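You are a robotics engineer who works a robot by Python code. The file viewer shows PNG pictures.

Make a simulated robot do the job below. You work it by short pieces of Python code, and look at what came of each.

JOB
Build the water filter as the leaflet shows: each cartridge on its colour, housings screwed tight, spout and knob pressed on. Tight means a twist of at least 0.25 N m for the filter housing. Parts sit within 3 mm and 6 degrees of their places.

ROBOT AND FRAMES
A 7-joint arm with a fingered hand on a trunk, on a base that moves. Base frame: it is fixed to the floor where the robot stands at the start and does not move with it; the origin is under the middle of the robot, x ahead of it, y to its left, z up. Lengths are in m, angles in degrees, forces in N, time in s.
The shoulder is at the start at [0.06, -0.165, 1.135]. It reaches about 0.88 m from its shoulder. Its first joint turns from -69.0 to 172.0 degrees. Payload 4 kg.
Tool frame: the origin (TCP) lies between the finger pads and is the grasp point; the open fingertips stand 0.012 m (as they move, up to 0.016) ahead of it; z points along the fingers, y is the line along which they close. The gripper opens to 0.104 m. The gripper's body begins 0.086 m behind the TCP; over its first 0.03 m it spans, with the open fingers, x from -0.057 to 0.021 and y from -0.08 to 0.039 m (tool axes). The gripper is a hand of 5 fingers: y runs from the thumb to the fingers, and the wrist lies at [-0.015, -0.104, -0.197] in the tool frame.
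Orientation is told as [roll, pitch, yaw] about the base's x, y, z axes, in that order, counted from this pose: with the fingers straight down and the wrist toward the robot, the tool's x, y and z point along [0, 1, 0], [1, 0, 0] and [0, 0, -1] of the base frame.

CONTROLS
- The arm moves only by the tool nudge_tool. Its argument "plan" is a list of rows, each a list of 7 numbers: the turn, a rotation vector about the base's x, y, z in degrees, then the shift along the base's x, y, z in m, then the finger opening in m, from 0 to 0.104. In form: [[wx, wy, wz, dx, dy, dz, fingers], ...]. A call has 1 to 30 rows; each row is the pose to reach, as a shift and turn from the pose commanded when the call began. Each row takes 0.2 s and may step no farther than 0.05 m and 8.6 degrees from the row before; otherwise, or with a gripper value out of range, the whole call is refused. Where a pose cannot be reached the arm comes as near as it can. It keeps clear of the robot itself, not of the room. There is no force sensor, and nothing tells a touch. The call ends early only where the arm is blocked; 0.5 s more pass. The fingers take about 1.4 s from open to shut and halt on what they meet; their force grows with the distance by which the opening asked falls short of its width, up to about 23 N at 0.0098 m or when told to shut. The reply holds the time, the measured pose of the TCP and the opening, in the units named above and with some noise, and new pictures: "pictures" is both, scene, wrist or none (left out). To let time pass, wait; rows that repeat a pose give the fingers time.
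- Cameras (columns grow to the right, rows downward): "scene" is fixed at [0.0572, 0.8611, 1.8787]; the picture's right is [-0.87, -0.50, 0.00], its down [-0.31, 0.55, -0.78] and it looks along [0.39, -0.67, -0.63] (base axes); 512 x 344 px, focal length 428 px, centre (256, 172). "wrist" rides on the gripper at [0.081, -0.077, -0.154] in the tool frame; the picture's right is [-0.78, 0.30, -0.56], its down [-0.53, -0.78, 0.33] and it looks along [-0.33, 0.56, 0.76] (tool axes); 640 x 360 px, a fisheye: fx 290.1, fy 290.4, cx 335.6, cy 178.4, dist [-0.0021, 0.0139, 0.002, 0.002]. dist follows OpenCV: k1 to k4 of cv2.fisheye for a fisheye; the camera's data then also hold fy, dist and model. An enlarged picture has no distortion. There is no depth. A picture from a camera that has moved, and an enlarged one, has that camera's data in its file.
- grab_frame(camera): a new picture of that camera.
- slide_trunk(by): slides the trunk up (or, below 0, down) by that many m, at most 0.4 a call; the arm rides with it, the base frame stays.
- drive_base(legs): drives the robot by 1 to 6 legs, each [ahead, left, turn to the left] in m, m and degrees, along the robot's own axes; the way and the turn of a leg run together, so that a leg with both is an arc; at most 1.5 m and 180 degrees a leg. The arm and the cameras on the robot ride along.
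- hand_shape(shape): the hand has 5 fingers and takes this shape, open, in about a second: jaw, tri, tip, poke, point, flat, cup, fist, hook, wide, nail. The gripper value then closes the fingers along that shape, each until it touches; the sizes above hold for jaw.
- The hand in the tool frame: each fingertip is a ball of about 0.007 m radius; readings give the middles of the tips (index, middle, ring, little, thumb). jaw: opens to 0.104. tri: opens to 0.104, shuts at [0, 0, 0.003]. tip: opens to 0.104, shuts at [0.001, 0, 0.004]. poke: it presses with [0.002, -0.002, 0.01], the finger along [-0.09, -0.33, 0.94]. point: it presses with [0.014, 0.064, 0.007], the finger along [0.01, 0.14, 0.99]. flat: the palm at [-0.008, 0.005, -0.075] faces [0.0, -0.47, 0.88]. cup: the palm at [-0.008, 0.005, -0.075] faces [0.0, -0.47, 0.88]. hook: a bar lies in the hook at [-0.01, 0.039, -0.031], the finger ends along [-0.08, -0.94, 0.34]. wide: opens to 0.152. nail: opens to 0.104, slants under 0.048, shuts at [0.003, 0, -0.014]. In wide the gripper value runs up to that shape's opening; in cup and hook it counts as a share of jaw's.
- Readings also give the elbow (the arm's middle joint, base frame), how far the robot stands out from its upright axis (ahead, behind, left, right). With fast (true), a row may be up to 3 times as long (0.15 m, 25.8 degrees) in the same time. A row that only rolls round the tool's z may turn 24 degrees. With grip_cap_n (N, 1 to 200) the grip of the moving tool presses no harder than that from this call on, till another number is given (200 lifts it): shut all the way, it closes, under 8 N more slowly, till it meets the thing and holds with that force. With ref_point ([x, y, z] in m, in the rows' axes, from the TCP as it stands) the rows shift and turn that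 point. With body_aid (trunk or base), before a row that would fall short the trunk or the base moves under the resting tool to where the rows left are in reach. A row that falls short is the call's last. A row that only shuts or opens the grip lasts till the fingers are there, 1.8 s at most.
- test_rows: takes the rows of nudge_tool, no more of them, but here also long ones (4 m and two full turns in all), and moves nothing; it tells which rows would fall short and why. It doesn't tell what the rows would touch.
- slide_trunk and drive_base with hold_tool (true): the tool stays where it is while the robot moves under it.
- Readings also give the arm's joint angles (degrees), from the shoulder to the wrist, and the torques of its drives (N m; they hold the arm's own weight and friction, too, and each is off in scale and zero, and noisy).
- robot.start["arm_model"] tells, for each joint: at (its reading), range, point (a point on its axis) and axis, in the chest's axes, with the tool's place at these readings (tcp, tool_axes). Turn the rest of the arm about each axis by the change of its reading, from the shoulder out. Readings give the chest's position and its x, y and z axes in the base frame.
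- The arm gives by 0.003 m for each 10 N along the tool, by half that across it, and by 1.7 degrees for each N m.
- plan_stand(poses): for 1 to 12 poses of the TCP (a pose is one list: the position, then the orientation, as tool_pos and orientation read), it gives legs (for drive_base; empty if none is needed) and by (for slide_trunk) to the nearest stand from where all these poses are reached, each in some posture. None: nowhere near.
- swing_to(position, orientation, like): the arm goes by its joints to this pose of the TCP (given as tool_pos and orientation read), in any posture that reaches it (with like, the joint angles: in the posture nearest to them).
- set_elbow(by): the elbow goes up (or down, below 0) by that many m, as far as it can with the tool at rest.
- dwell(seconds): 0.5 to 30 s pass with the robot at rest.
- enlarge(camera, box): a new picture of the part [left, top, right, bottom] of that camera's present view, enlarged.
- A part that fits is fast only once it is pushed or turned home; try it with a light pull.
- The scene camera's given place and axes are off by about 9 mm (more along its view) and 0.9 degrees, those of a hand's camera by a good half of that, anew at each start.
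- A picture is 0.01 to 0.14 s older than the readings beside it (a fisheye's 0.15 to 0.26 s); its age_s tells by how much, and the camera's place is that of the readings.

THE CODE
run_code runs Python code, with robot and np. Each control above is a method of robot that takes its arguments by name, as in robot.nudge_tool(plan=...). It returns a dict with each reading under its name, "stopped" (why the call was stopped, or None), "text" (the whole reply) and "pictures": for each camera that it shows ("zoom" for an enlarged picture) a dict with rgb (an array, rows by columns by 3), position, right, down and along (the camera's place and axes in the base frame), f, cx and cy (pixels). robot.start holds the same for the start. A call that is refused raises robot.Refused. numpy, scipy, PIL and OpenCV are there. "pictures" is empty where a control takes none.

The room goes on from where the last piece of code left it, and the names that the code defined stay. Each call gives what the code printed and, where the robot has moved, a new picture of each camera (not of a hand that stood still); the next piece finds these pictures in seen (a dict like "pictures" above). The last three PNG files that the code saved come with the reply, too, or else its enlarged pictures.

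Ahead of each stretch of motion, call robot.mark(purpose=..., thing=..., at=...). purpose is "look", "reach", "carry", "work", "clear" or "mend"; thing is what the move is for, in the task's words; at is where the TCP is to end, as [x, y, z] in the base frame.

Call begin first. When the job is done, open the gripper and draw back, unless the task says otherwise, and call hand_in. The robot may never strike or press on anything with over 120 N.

Request:
begin()

```text
The code runs in /workdir/runs/start0.
time_s: 0.0
tool_pos: [0.3435, -0.437, 1.1344]
orientation: [0.0, 0.0, 0.0]
width: 0.1036
shape: jaw
fingertips: [[0.0056, 0.0581, 0.0035], [-0.0111, 0.0593, 0.0043], [-0.0278, 0.0593, -0.0001], [-0.043, 0.0565, -0.019], [-0.0005, -0.0589, 0.0025]]
joint angles: [79.7, 108.7, -44.5, 115.4, 102.1, -84.1, 11.6]
joint torques: [1.59, 3.33, 6.59, -2.71, -0.13, 0.63, -0.03]
elbow: [-0.0315, -0.4915, 1.1639]
trunk travel left (down, up): [-0.63, 0.28]
robot x, y, heading: [-0.0008, 0.0001, 0.1]
stands out: [0.419, 0.24, 0.24, 0.562]
chest position: [0.0008, -0.0047, 1.1345]
chest axes: [[1.0, 0.0, -0.0004], [0.0, 1.0, 0.004], [0.0004, -0.004, 1.0]]
at 0 s; pictures: scene, wrist
```

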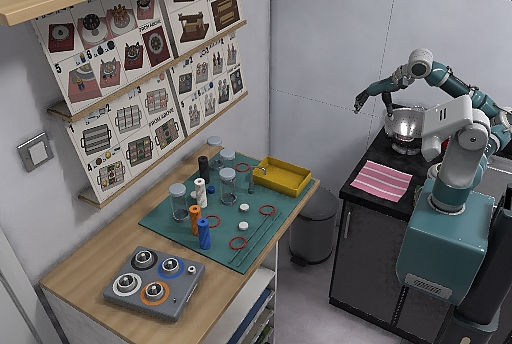

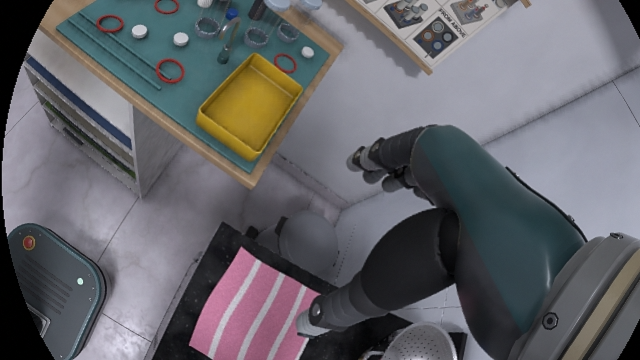

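```python
import numpy as np, cv2
from PIL import Image
print(robot.start.keys())
for k,v in robot.start.items():
    if k not in('pictures','text'): print(k,v)
for c,p in robot.start['pictures'].items():
    print(c,{k:v for k,v in p.items() if k!='rgb'})
def save(name,rgb): Image.fromarray(rgb).save(name)
r=robot.enlarge(camera='scene',box=[30,0,260,210]); print(r['text']); save('a.png',r['pictures']['zoom']['rgb']); print(r['pictures']['zoom']['rgb'].shape)
r=robot.enlarge(camera='scene',box=[130,125,330,285]); save('b.png',r['pictures']['zoom']['rgb'])
r=robot.enlarge(camera='scene',box=[90,230,220,330]); save('c.png',r['pictures']['zoom']['rgb'])
```

```text
dict_keys(['stopped', 'text', 'time_s', 'tool_pos', 'orientation', 'width', 'shape', 'fingertips', 'joint angles', 'joint torques', 'elbow', 'trunk travel left (down, up)', 'robot x, y, heading', 'stands out', 'chest position', 'chest axes', 'pictures', 'arm_model'])
stopped None
time_s 0.0
tool_pos [0.3435, -0.437, 1.1344]
orientation [0.0, 0.0, 0.0]
width 0.1036
shape jaw
fingertips [[0.0056, 0.0581, 0.0035], [-0.0111, 0.0593, 0.0043], [-0.0278, 0.0593, -0.0001], [-0.043, 0.0565, -0.019], [-0.0005, -0.0589, 0.0025]]
joint angles [79.7, 108.7, -44.5, 115.4, 102.1, -84.1, 11.6]
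joint torques [1.59, 3.33, 6.59, -2.71, -0.13, 0.63, -0.03]
elbow [-0.0315, -0.4915, 1.1639]
trunk travel left (down, up) [-0.63, 0.28]
robot x, y, heading [-0.0008, 0.0001, 0.1]
stands out [0.419, 0.24, 0.24, 0.562]
chest position [0.0008, -0.0047, 1.1345]
chest axes [[1.0, 0.0, -0.0004], [0.0, 1.0, 0.004], [0.0004, -0.004, 1.0]]
arm_model {'at': [79.72, 108.75, -44.45, 115.39, 102.12, -84.07, 11.65], 'range': [[-66.0, 170.0], [-23.0, 147.0], [-147.0, 147.0], [2.0, 144.0], [-164.0, 164.0], [-115.0, 115.0], [-172.0, 172.0]], 'point': [[0.0595, -0.0904, 0.0003], [0.0595, -0.1604, 0.0006], [0.0273, -0.257, 0.0068], [-0.0324, -0.4867, 0.033], [0.0546, -0.4848, 0.0906], [0.2373, -0.4403, 0.2], [0.2705, -0.4406, 0.1561]], 'axis': [[0.0, -1.0, 0.004], [-0.178, -0.004, -0.984], [-0.3163, -0.9467, 0.061], [-0.5405, 0.2327, 0.8085], [0.8399, 0.2047, 0.5026], [0.1609, -0.9784, 0.1295], [0.6023, -0.0066, -0.7982]], 'slides': [False, False, False, False, False, False, False], 'tcp': [0.3419, -0.4269, 0.0027], 'tool_axes': [[0.0002, 1.0, -0.0081], [1.0, -0.0002, 0.0006], [0.0006, -0.0081, -1.0]]}
scene {'position': array([0.0572, 0.8611, 1.8787]), 'right': array([-0.8664, -0.4993,  0.    ]), 'down': array([-0.3141,  0.545 , -0.7774]), 'along': array([ 0.3882, -0.6736, -0.629 ]), 'f': 427.9, 'cx': 256.0, 'cy': 172.0, 'age_s': 0.095}
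wrist {'position': array([ 0.2653, -0.3546,  1.2884]), 'right': array([ 0.2959, -0.7755,  0.5578]), 'down': array([-0.7767, -0.5353, -0.3321]), 'along': array([ 0.556 , -0.335 , -0.7607]), 'f': 290.1, 'cx': 335.6, 'cy': 178.4, 'fy': 290.4, 'dist': array([-0.0021,  0.0139,  0.002 ,  0.002 ]), 'model': 'fisheye', 'age_s': 0.188}
1.64 times; it has an f, cx and cy of its own
(344, 512, 3)
at 0 s; pictures: a.png, b.png, c.png
```

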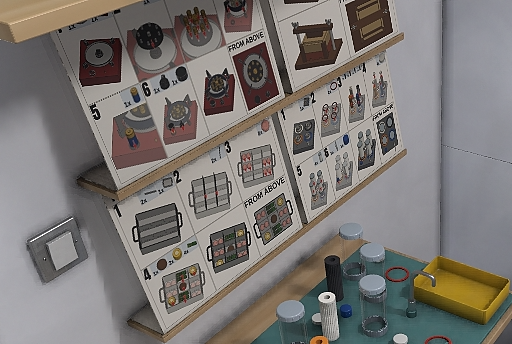

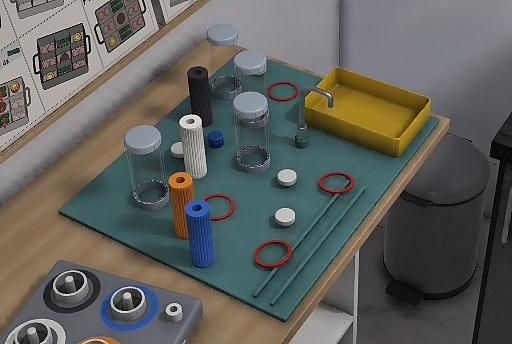

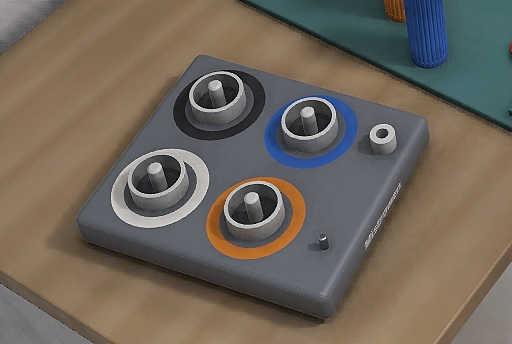

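```python
def zoom(cam,box,name=None,scale=2):
    r=robot.enlarge(camera=cam,box=box); p=r['pictures']['zoom']
    if name:
        im=Image.fromarray(p['rgb']); im=im.resize((im.width*scale,im.height*scale),Image.LANCZOS); im.save(name)
    return p
zoom('scene',[160,30,255,140],'a.png',3)
zoom('scene',[165,45,225,105],'b.png',3)
zoom('scene',[175,80,250,140],'c.png',3)
```

```text
at 0 s; pictures: a.png, b.png, c.png
```

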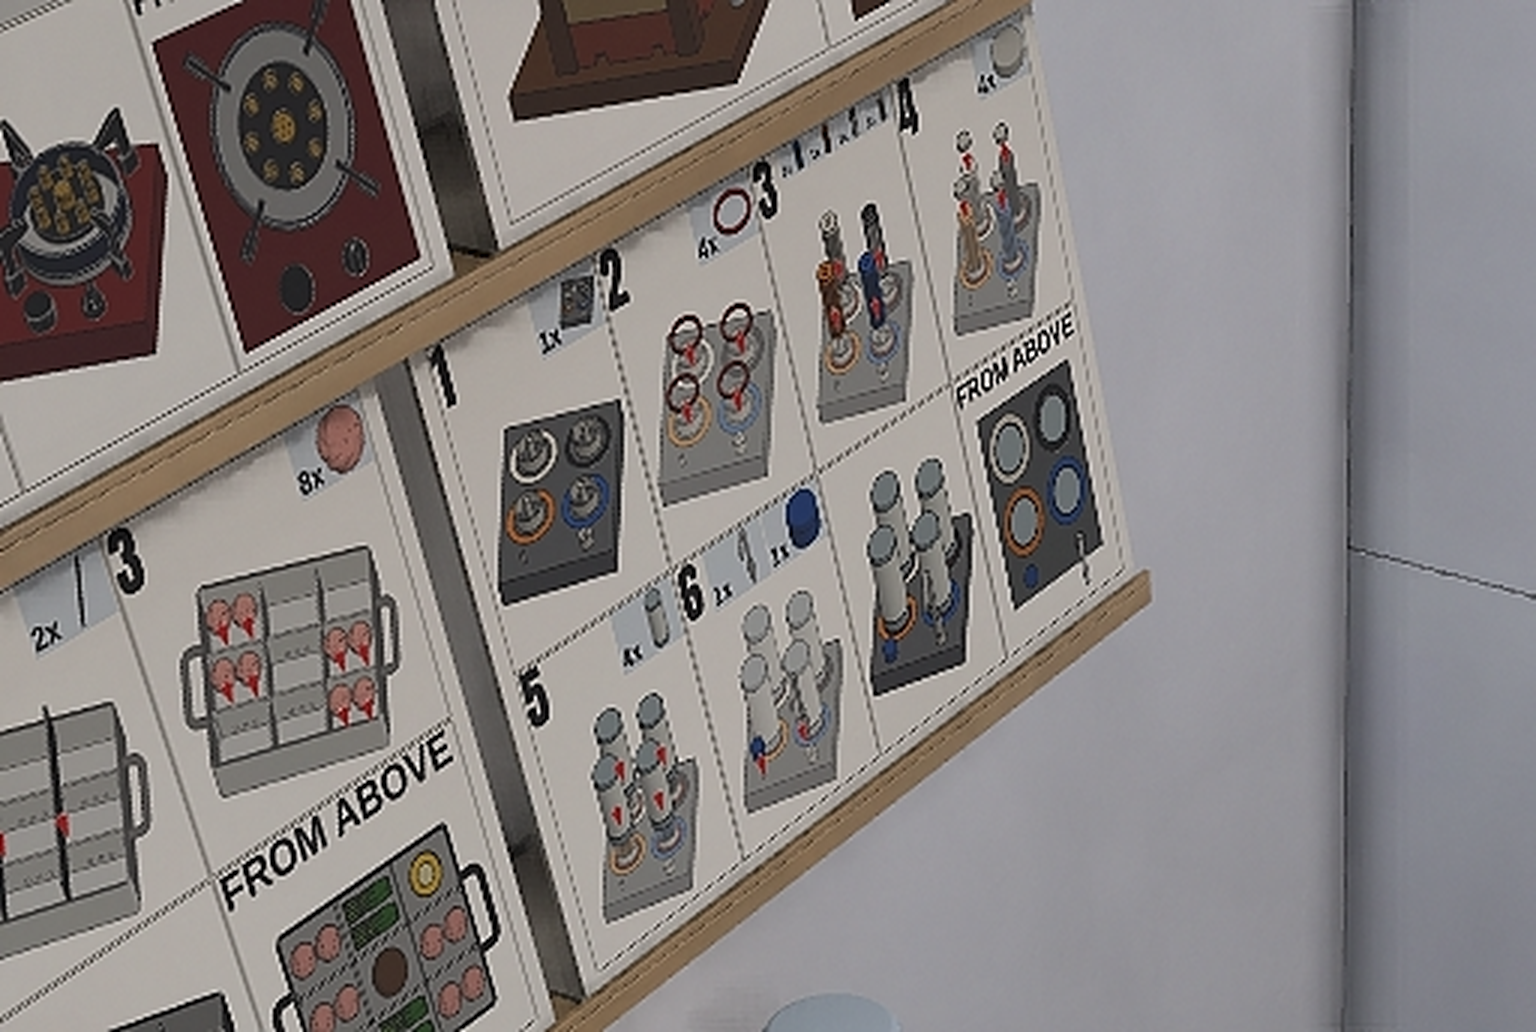

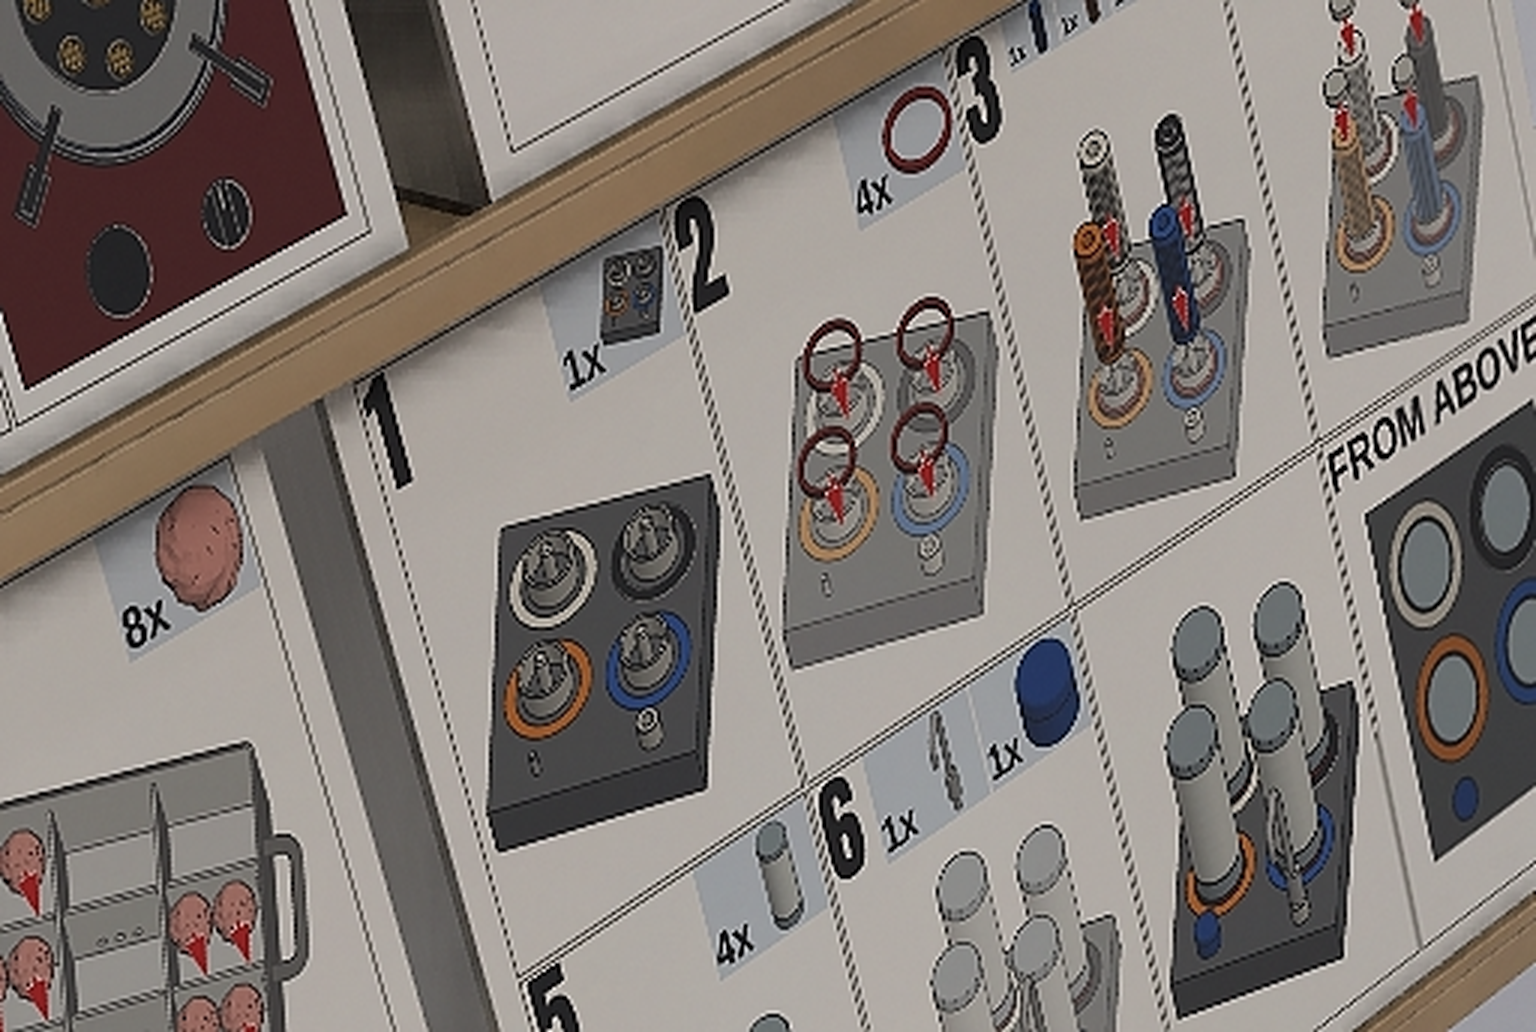

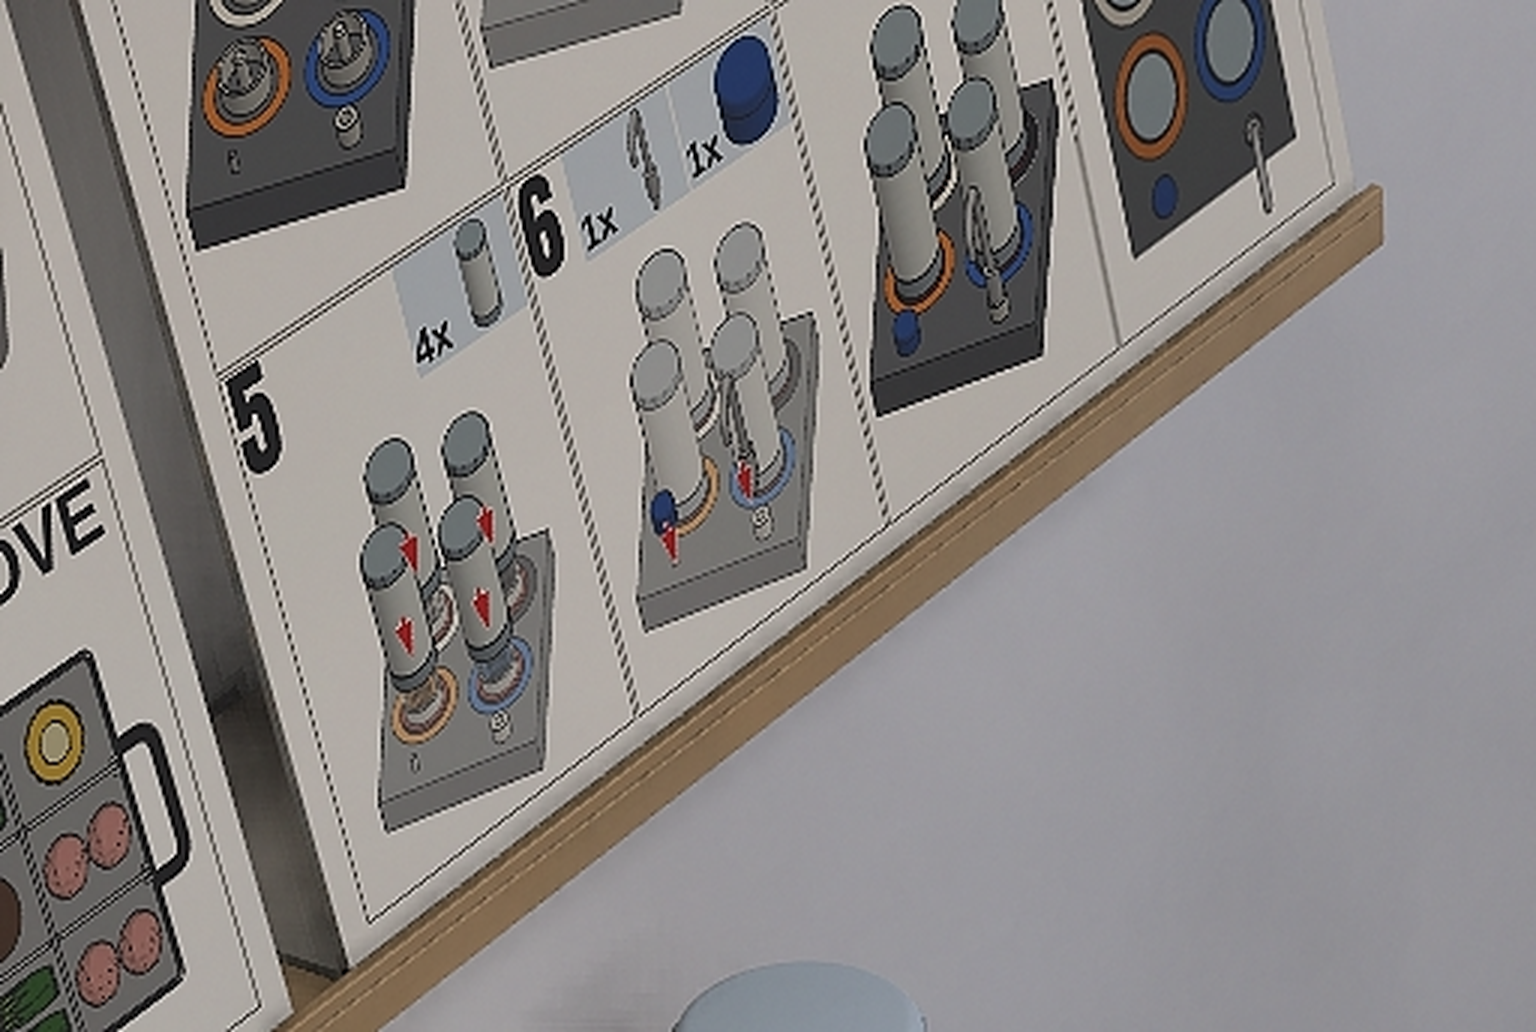

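```python
zoom('scene',[160,130,245,190],'a.png',3)
zoom('scene',[160,175,245,255],'b.png',3)
zoom('scene',[215,150,320,260],'c.png',3)
```

```text
at 0 s; pictures: a.png, b.png, c.png
```

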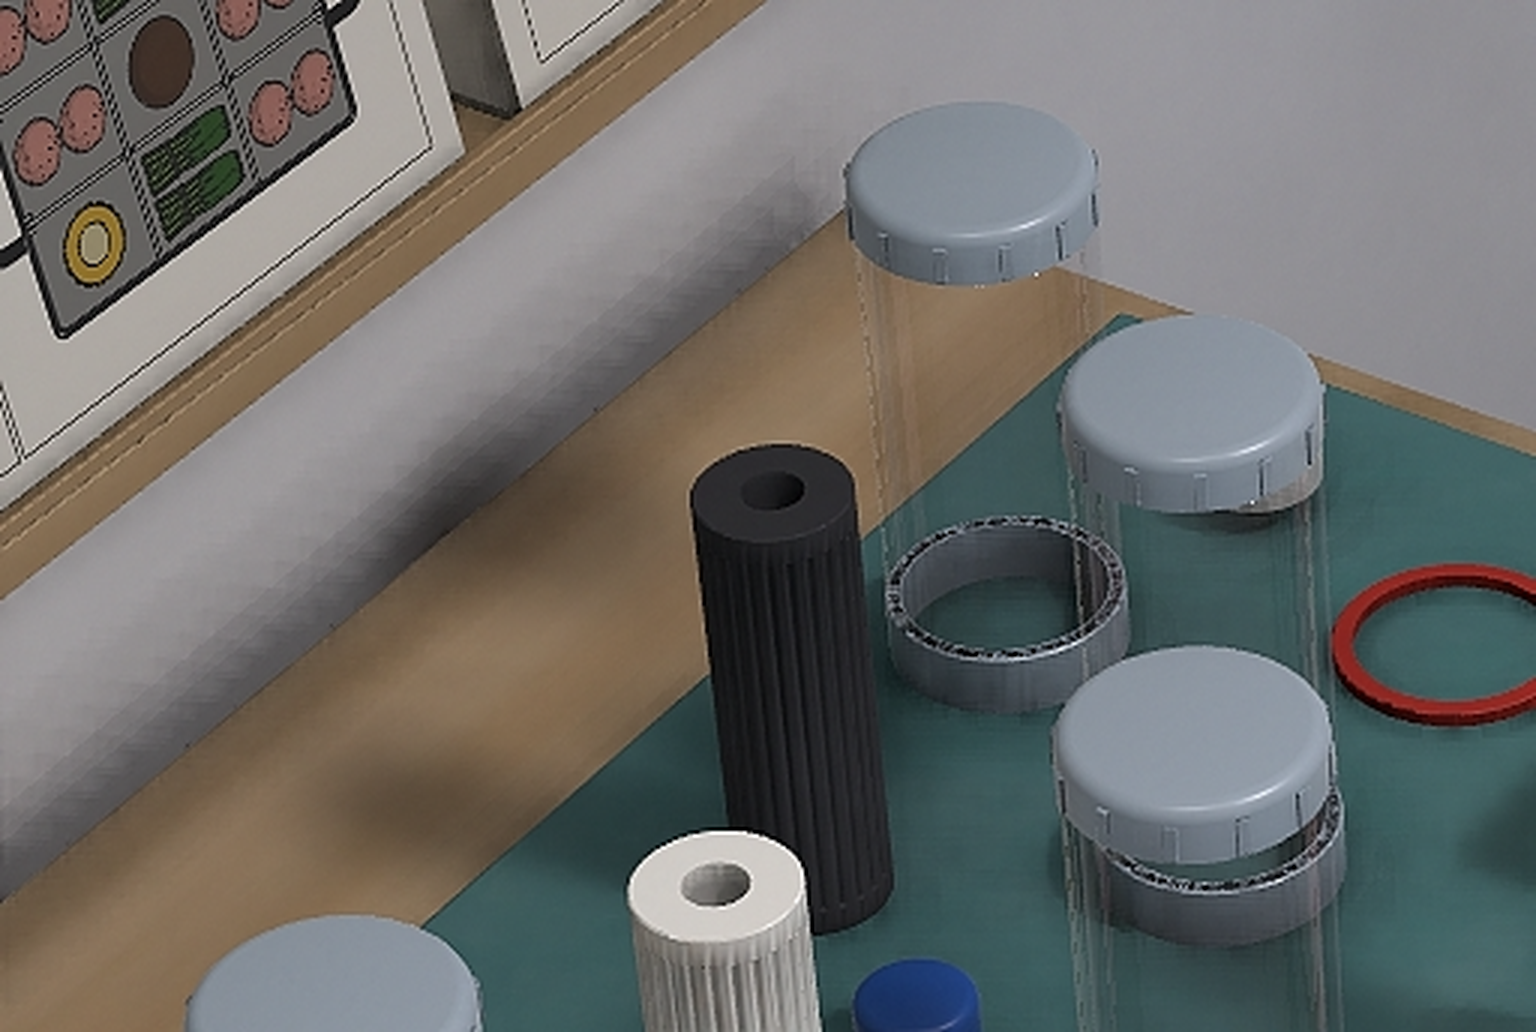

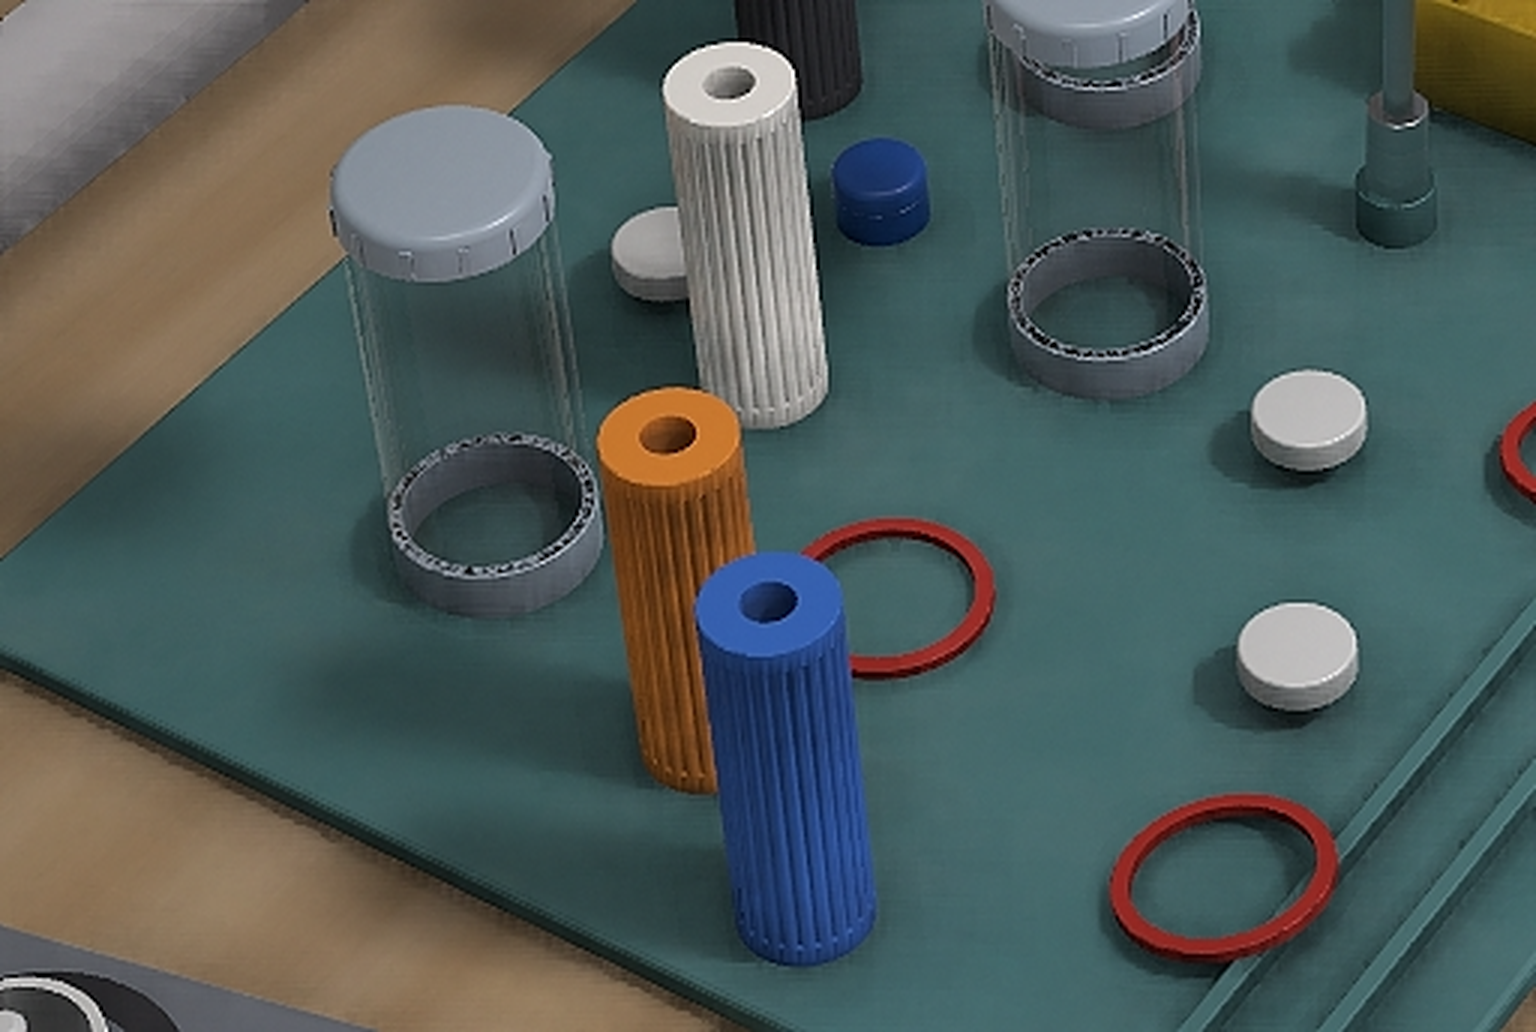

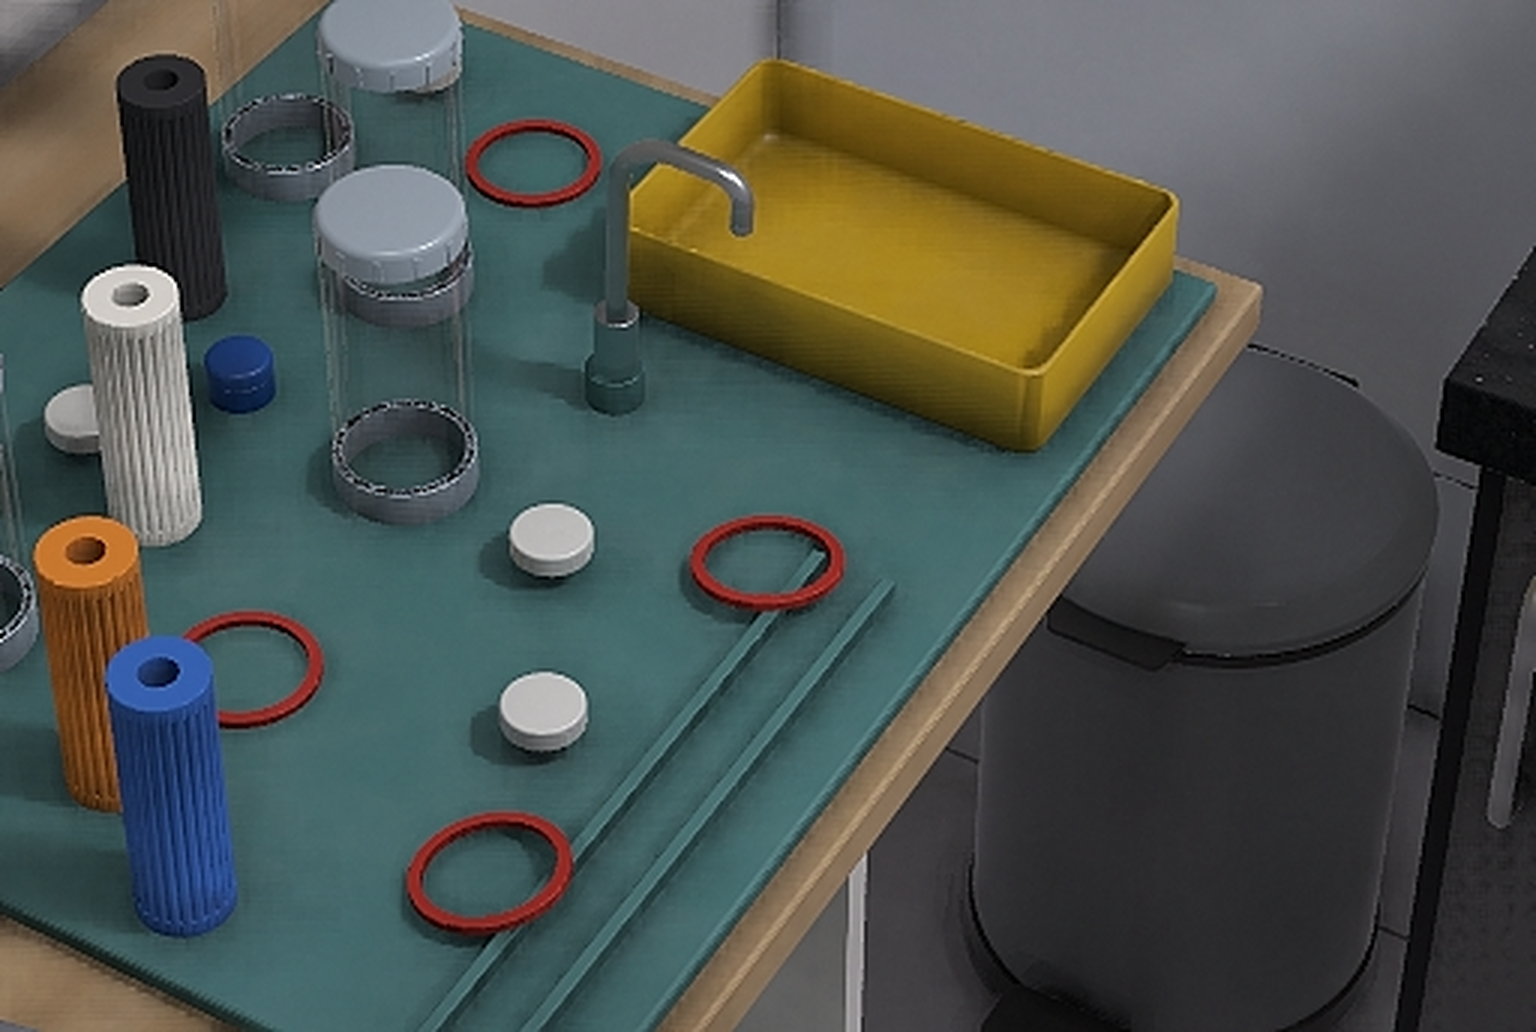

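```python
zoom('scene',[200,35,245,85],'a.png',3)
zoom('wrist',[140,0,340,110],'b.png',2)
zoom('scene',[100,240,210,325],'c.png',3)
```

```text
at 0 s; pictures: a.png, b.png, c.png
```

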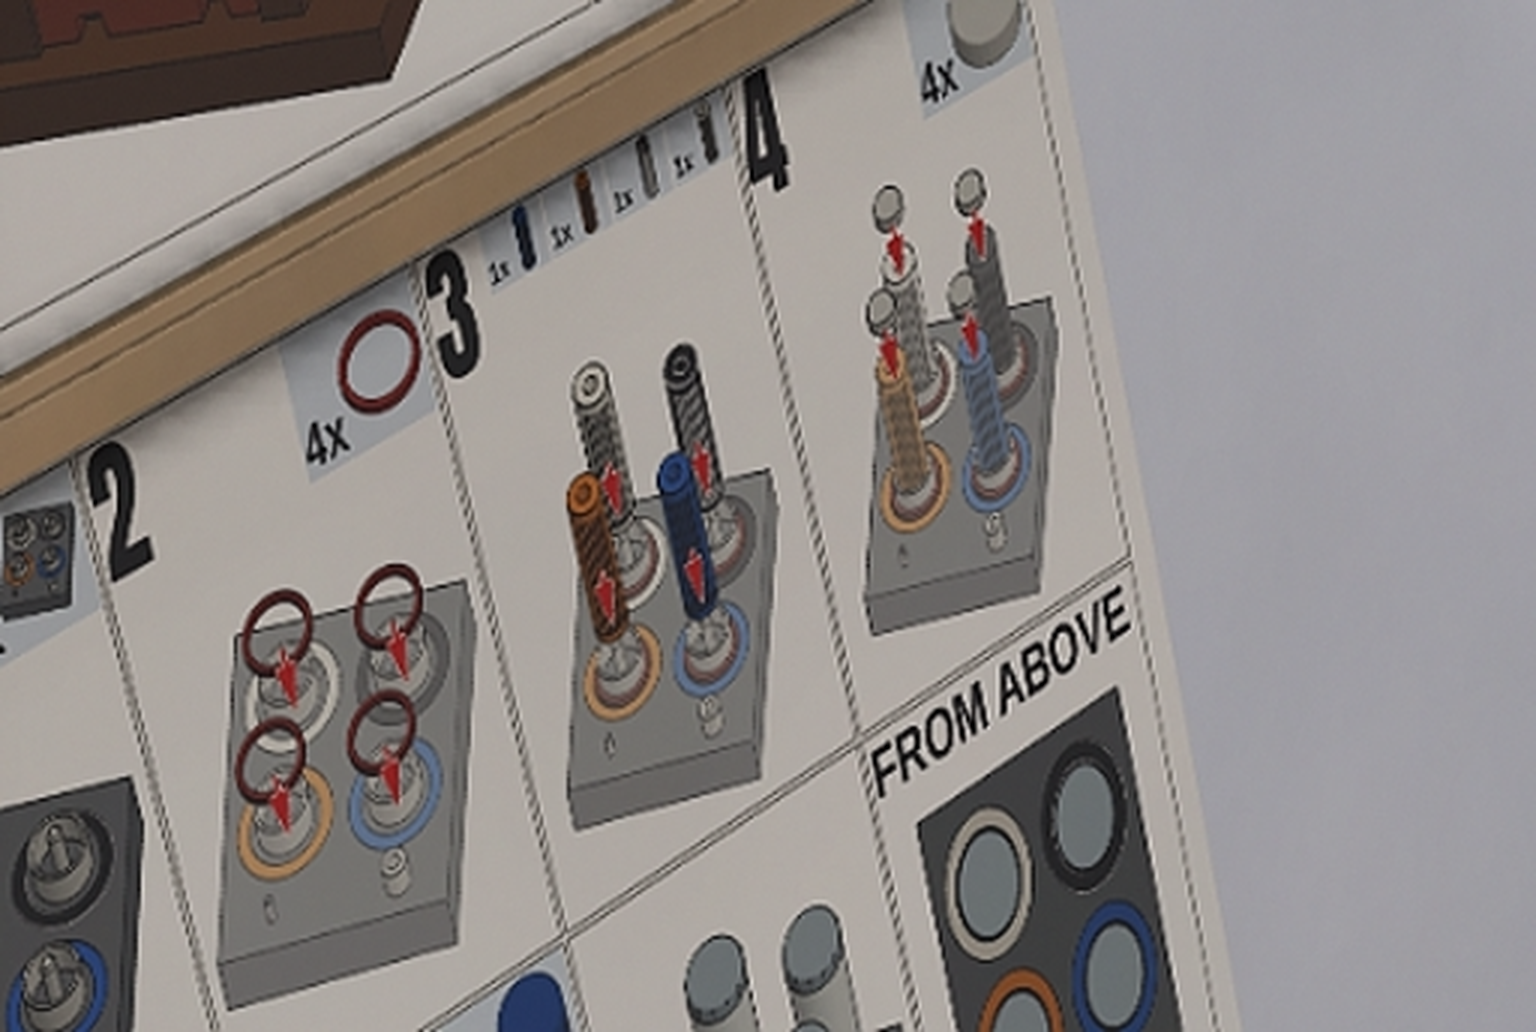

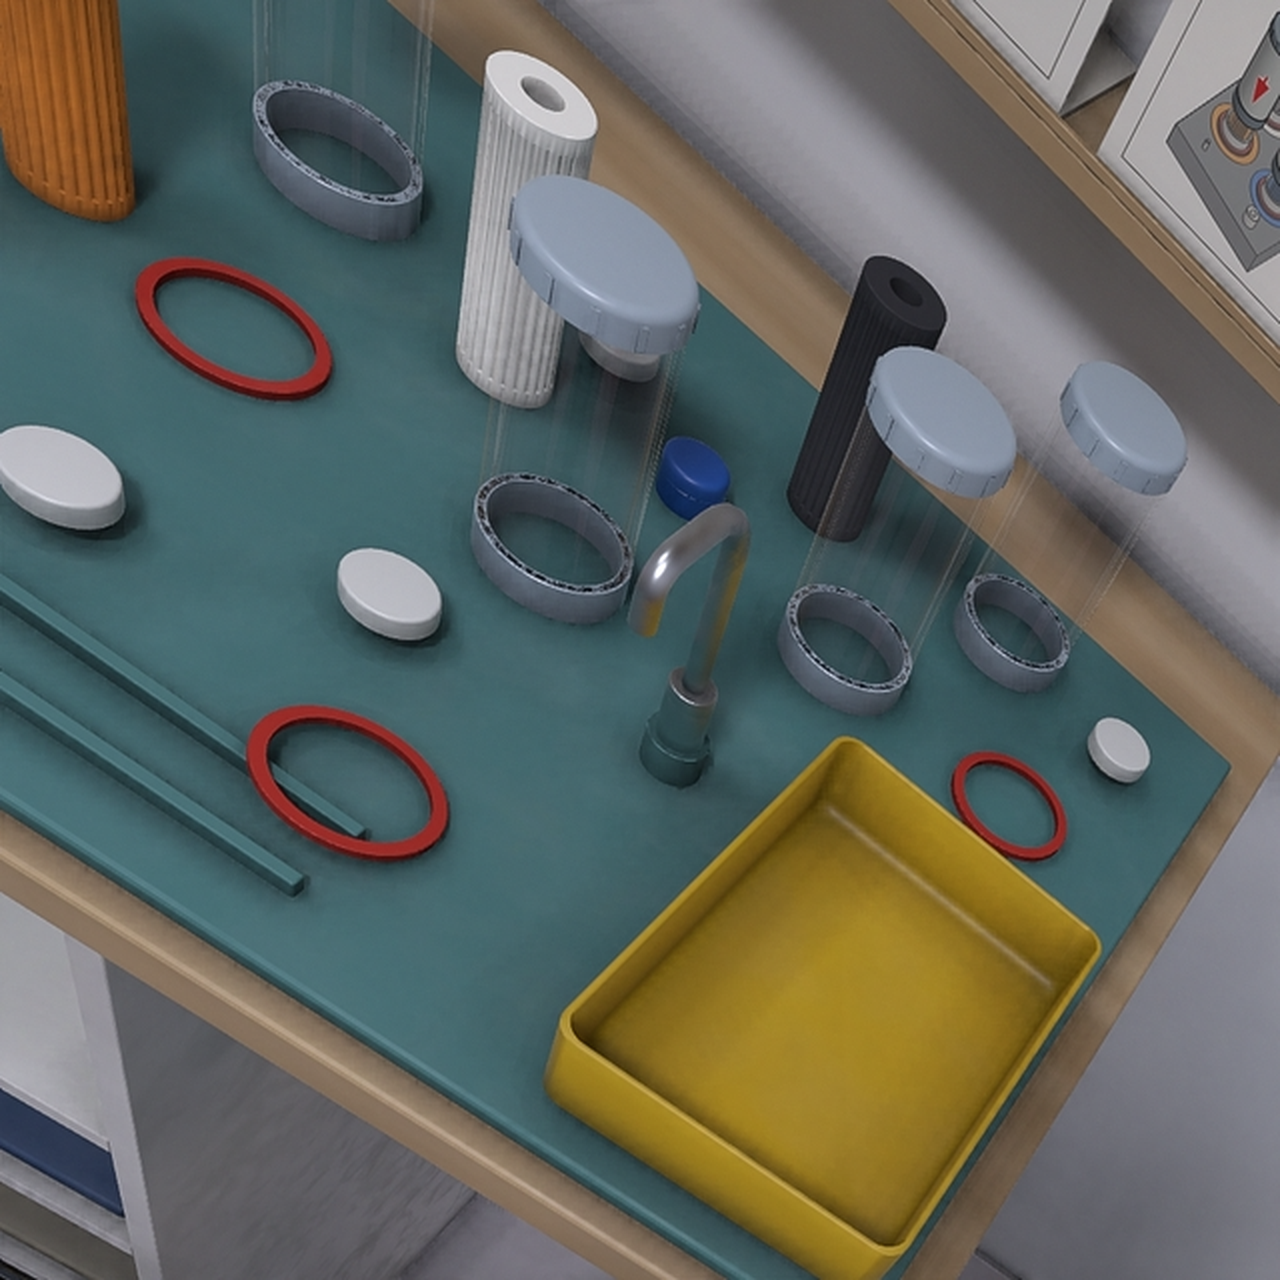

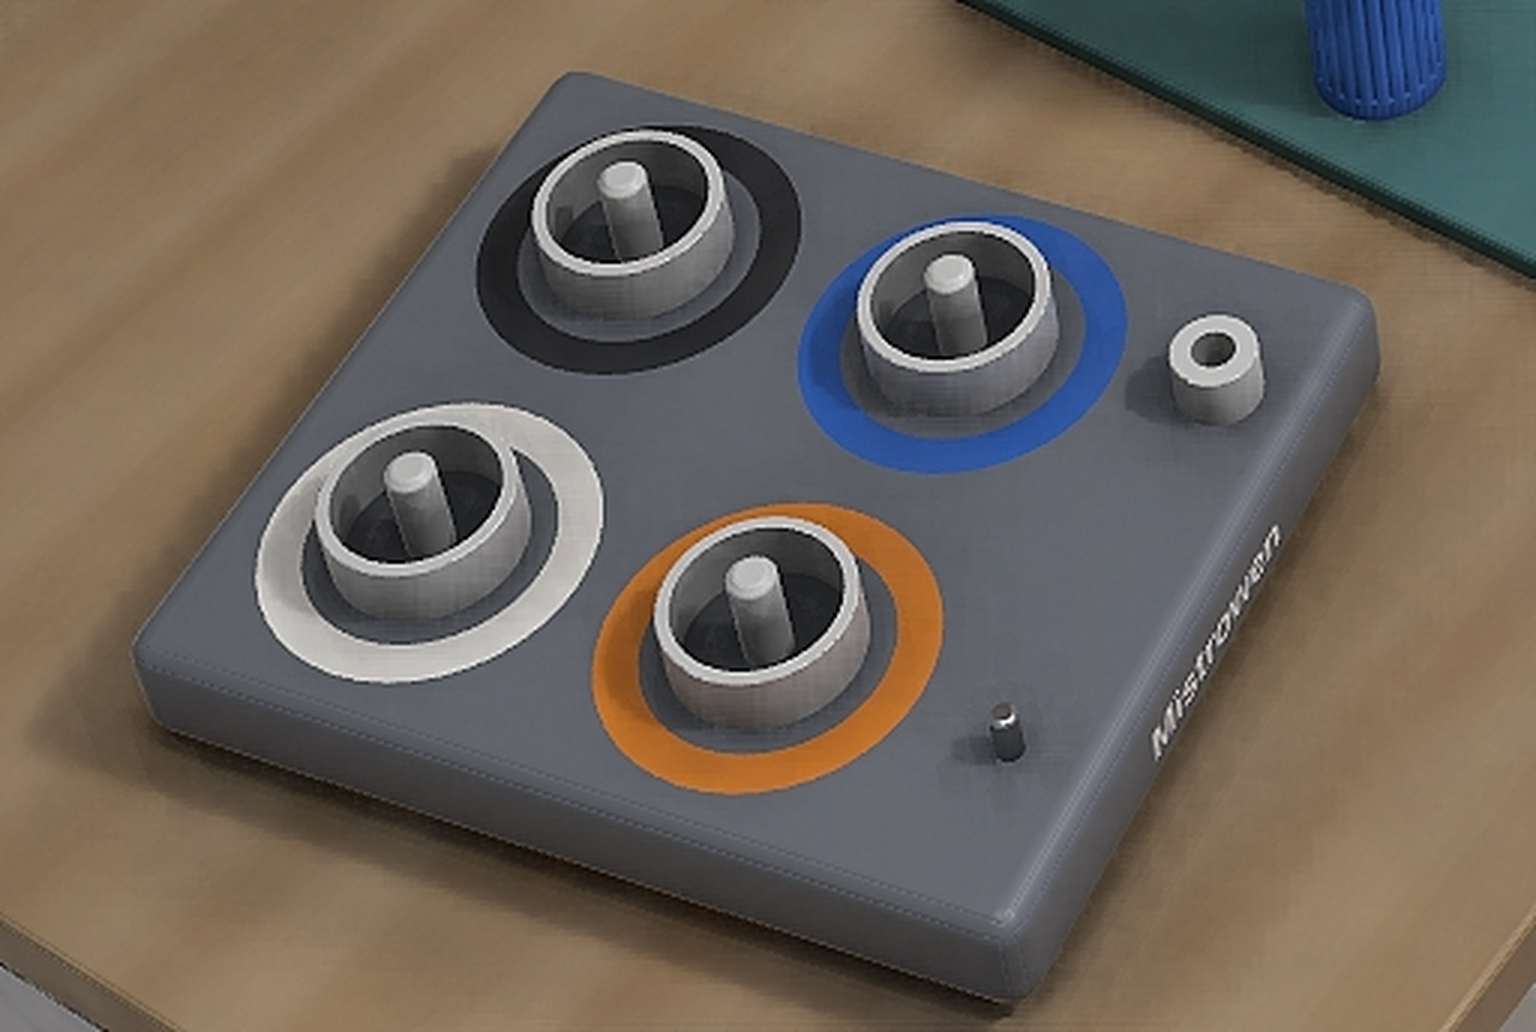

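```python
import pickle, os
from scipy.spatial.transform import Rotation as Rot
from scipy.optimize import least_squares
np.set_printoptions(precision=4,suppress=True,linewidth=160)
def ray(p,u,v):
    if p.get('model')=='fisheye':
        K=np.array([[p['f'],0,p['cx']],[0,p['fy'],p['cy']],[0,0,1]])
        x,y=cv2.fisheye.undistortPoints(np.array([[[u,v]]],float),K,np.array(p['dist']))[0,0]
    else:
        x=(u-p['cx'])/p['f']; y=(v-p['cy'])/p.get('fy',p['f'])
    d=x*p['right']+y*p['down']+p['along']
    return p['position'],d/np.linalg.norm(d)
def onz(p,u,v,z):
    o,d=ray(p,u,v); return o+d*(z-o[2])/d[2]
def tri(rays):
    A=np.zeros((3,3));b=np.zeros(3)
    for o,d in rays:
        M=np.eye(3)-np.outer(d,d);A+=M;b+=M@o
    X=np.linalg.solve(A,b)
    return X,[round(float(np.linalg.norm(np.cross(X-o,d))),4) for o,d in rays]
zs=zoom('scene',[160,175,245,255]); zw=zoom('wrist',[140,0,340,110]); zs2=zoom('scene',[215,150,320,260]); zs3=zoom('scene',[160,130,245,190]); zb=zoom('scene',[100,240,210,325])
for p in (zs,zw): print({k:v for k,v in p.items() if k!='rgb'},p['rgb'].shape)
def R_(p,u,v,s): return ray(p,(u+.5)/s-.5,(v+.5)/s-.5)
pairs={'white top':((zs,730,82,3),(542,93)),'knob':((zs,881,168,3),(694,463)),'cap1':((zs,1309,408,3),(389,585)),'cap2':((zs,1297,643,3),(60,466)),
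'ringA':((zs2,768,560,3),(348,778)),'ringFar':((zs2,533,160,3),(1009,803)),'black top':((zs3,772,491,3),(904,292)),'hous1':((zs3,1194,726,3),(606,245)),'hous2':((zs3,1192,391,3),(944,411)),'hous3':((zs3,972,172,3),(1126,415)),'ringC':((zs,893,594,3),(234,325))}
for k,(a,b) in pairs.items():
    print(k,*tri([R_(*a),R_(zw,*b,2)]))
```

```text
{'position': array([0.0572, 0.8611, 1.8787]), 'right': array([-0.8664, -0.4993,  0.    ]), 'down': array([-0.3141,  0.545 , -0.7774]), 'along': array([ 0.3882, -0.6736, -0.629 ]), 'f': 1840.1, 'cx': 486.0, 'cy': -12.9, 'age_s': 0.095} (344, 512, 3)
{'position': array([ 0.2653, -0.3546,  1.2884]), 'right': array([ 0.2959, -0.7755,  0.5578]), 'down': array([-0.7767, -0.5353, -0.3321]), 'along': array([ 0.556 , -0.335 , -0.7607]), 'f': 669.7, 'cx': 628.2, 'cy': 686.4, 'age_s': 0.188} (640, 640, 3)
white top [ 0.8255 -0.0541  0.9047] [0.0174, 0.0174]
knob [ 0.8387 -0.1338  0.8069] [0.0176, 0.0176]
cap1 [ 0.6734 -0.1052  0.8057] [0.0151, 0.0151]
cap2 [ 0.6276 -0.0225  0.8069] [0.0146, 0.0146]
ringA [ 0.5976 -0.1419  0.7939] [0.014, 0.014]
ringFar [ 0.8149 -0.3253  0.7886] [0.0176, 0.0176]
black top [ 0.8958 -0.174   0.9034] [0.0184, 0.0184]
hous1 [ 0.75   -0.1217  0.9279] [0.016, 0.016]
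hous2 [ 0.8166 -0.2256  0.9253] [0.0169, 0.0169]
hous3 [ 0.907  -0.2738  0.9263] [0.0186, 0.0186]
ringC [0.7434 0.0026 0.7929] [0.0168, 0.0168]
at 0 s; pictures: 016_zoom.png, 017_zoom.png, 018_zoom.png
```

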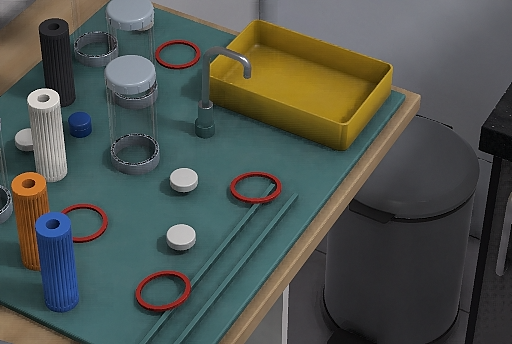

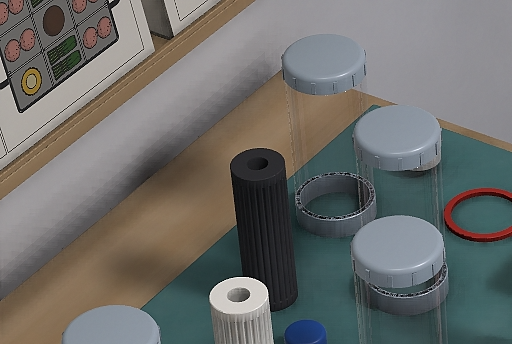

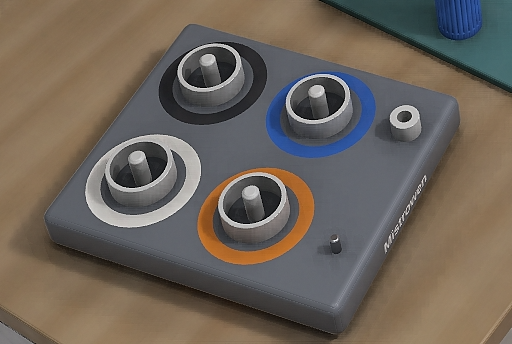

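```python
import time
S0=robot.start['pictures']['scene']; W0=robot.start['pictures']['wrist']
for n,(u,v) in {'table front-right':(320,180),'table back-left':(40,281),'table front':(193,344),'mat bl':(139,224),'mat fl':(244,273),'mat fr':(315,181)}.items(): print(n,'scene',onz(S0,u,v,0.785))
for n,(u,v) in {'table front-right':(251,187),'table back-right':(343,46),'table front':(20,50)}.items(): print(n,'wrist',onz(W0,u,v,0.785))
print('counter corner',tri([ray(S0,340,191),ray(W0,222,222)]))
print('counter front',onz(S0,410,215,0.88))
print('ledge end',tri([R_(zoom('scene',[175,80,250,140]),1380,187,3),ray(W0,431,72)]))
for n,(u,v) in {'black':(622,178),'blue':(949,270),'white':(408,470),'orange':(750,576)}.items(): print(n,onz(zb,(u+.5)/3-.5,(v+.5)/3-.5,0.84))
for n,(u,v) in {'c1':(570,72),'c2':(1370,297),'c3':(1010,925),'c4':(137,650),'pin':(1008,752)}.items(): print(n,onz(zb,(u+.5)/3-.5,(v+.5)/3-.5,0.81))
zoom('scene',[345,60,430,130],'a.png',3)
zoom('wrist',[270,110,470,350],'b.png',2)
zoom('wrist',[340,0,540,100],'c.png',2)
```

```text
table front-right scene [ 0.4867 -0.3933  0.785 ]
table back-left scene [1.0431 0.4872 0.785 ]
table front scene [0.5097 0.4185 0.785 ]
mat bl scene [0.9445 0.1493 0.785 ]
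mat fl scene [0.5127 0.1464 0.785 ]
mat fr scene [ 0.5014 -0.3777  0.785 ]
table front-right wrist [ 0.5032 -0.4181  0.785 ]
table back-right wrist [ 1.0819 -0.4356  0.785 ]
table front wrist [0.4514 0.1649 0.785 ]
counter corner (array([ 0.4119, -0.4039,  0.7582]), [0.0095, 0.0095])
counter front [ 0.1205 -0.2667  0.88  ]
ledge end (array([ 0.9595, -0.6332,  0.9636]), [0.0193, 0.0193])
black [0.7994 0.2792 0.84  ]
blue [0.7077 0.2607 0.84  ]
white [0.7827 0.3747 0.84  ]
orange [0.6904 0.357  0.84  ]
c1 [0.8578 0.2413 0.81  ]
c2 [0.6268 0.1961 0.81  ]
c3 [0.5932 0.3867 0.81  ]
c4 [0.8232 0.433  0.81  ]
pin [0.6226 0.3504 0.81  ]
at 0 s; pictures: a.png, b.png, c.png
```

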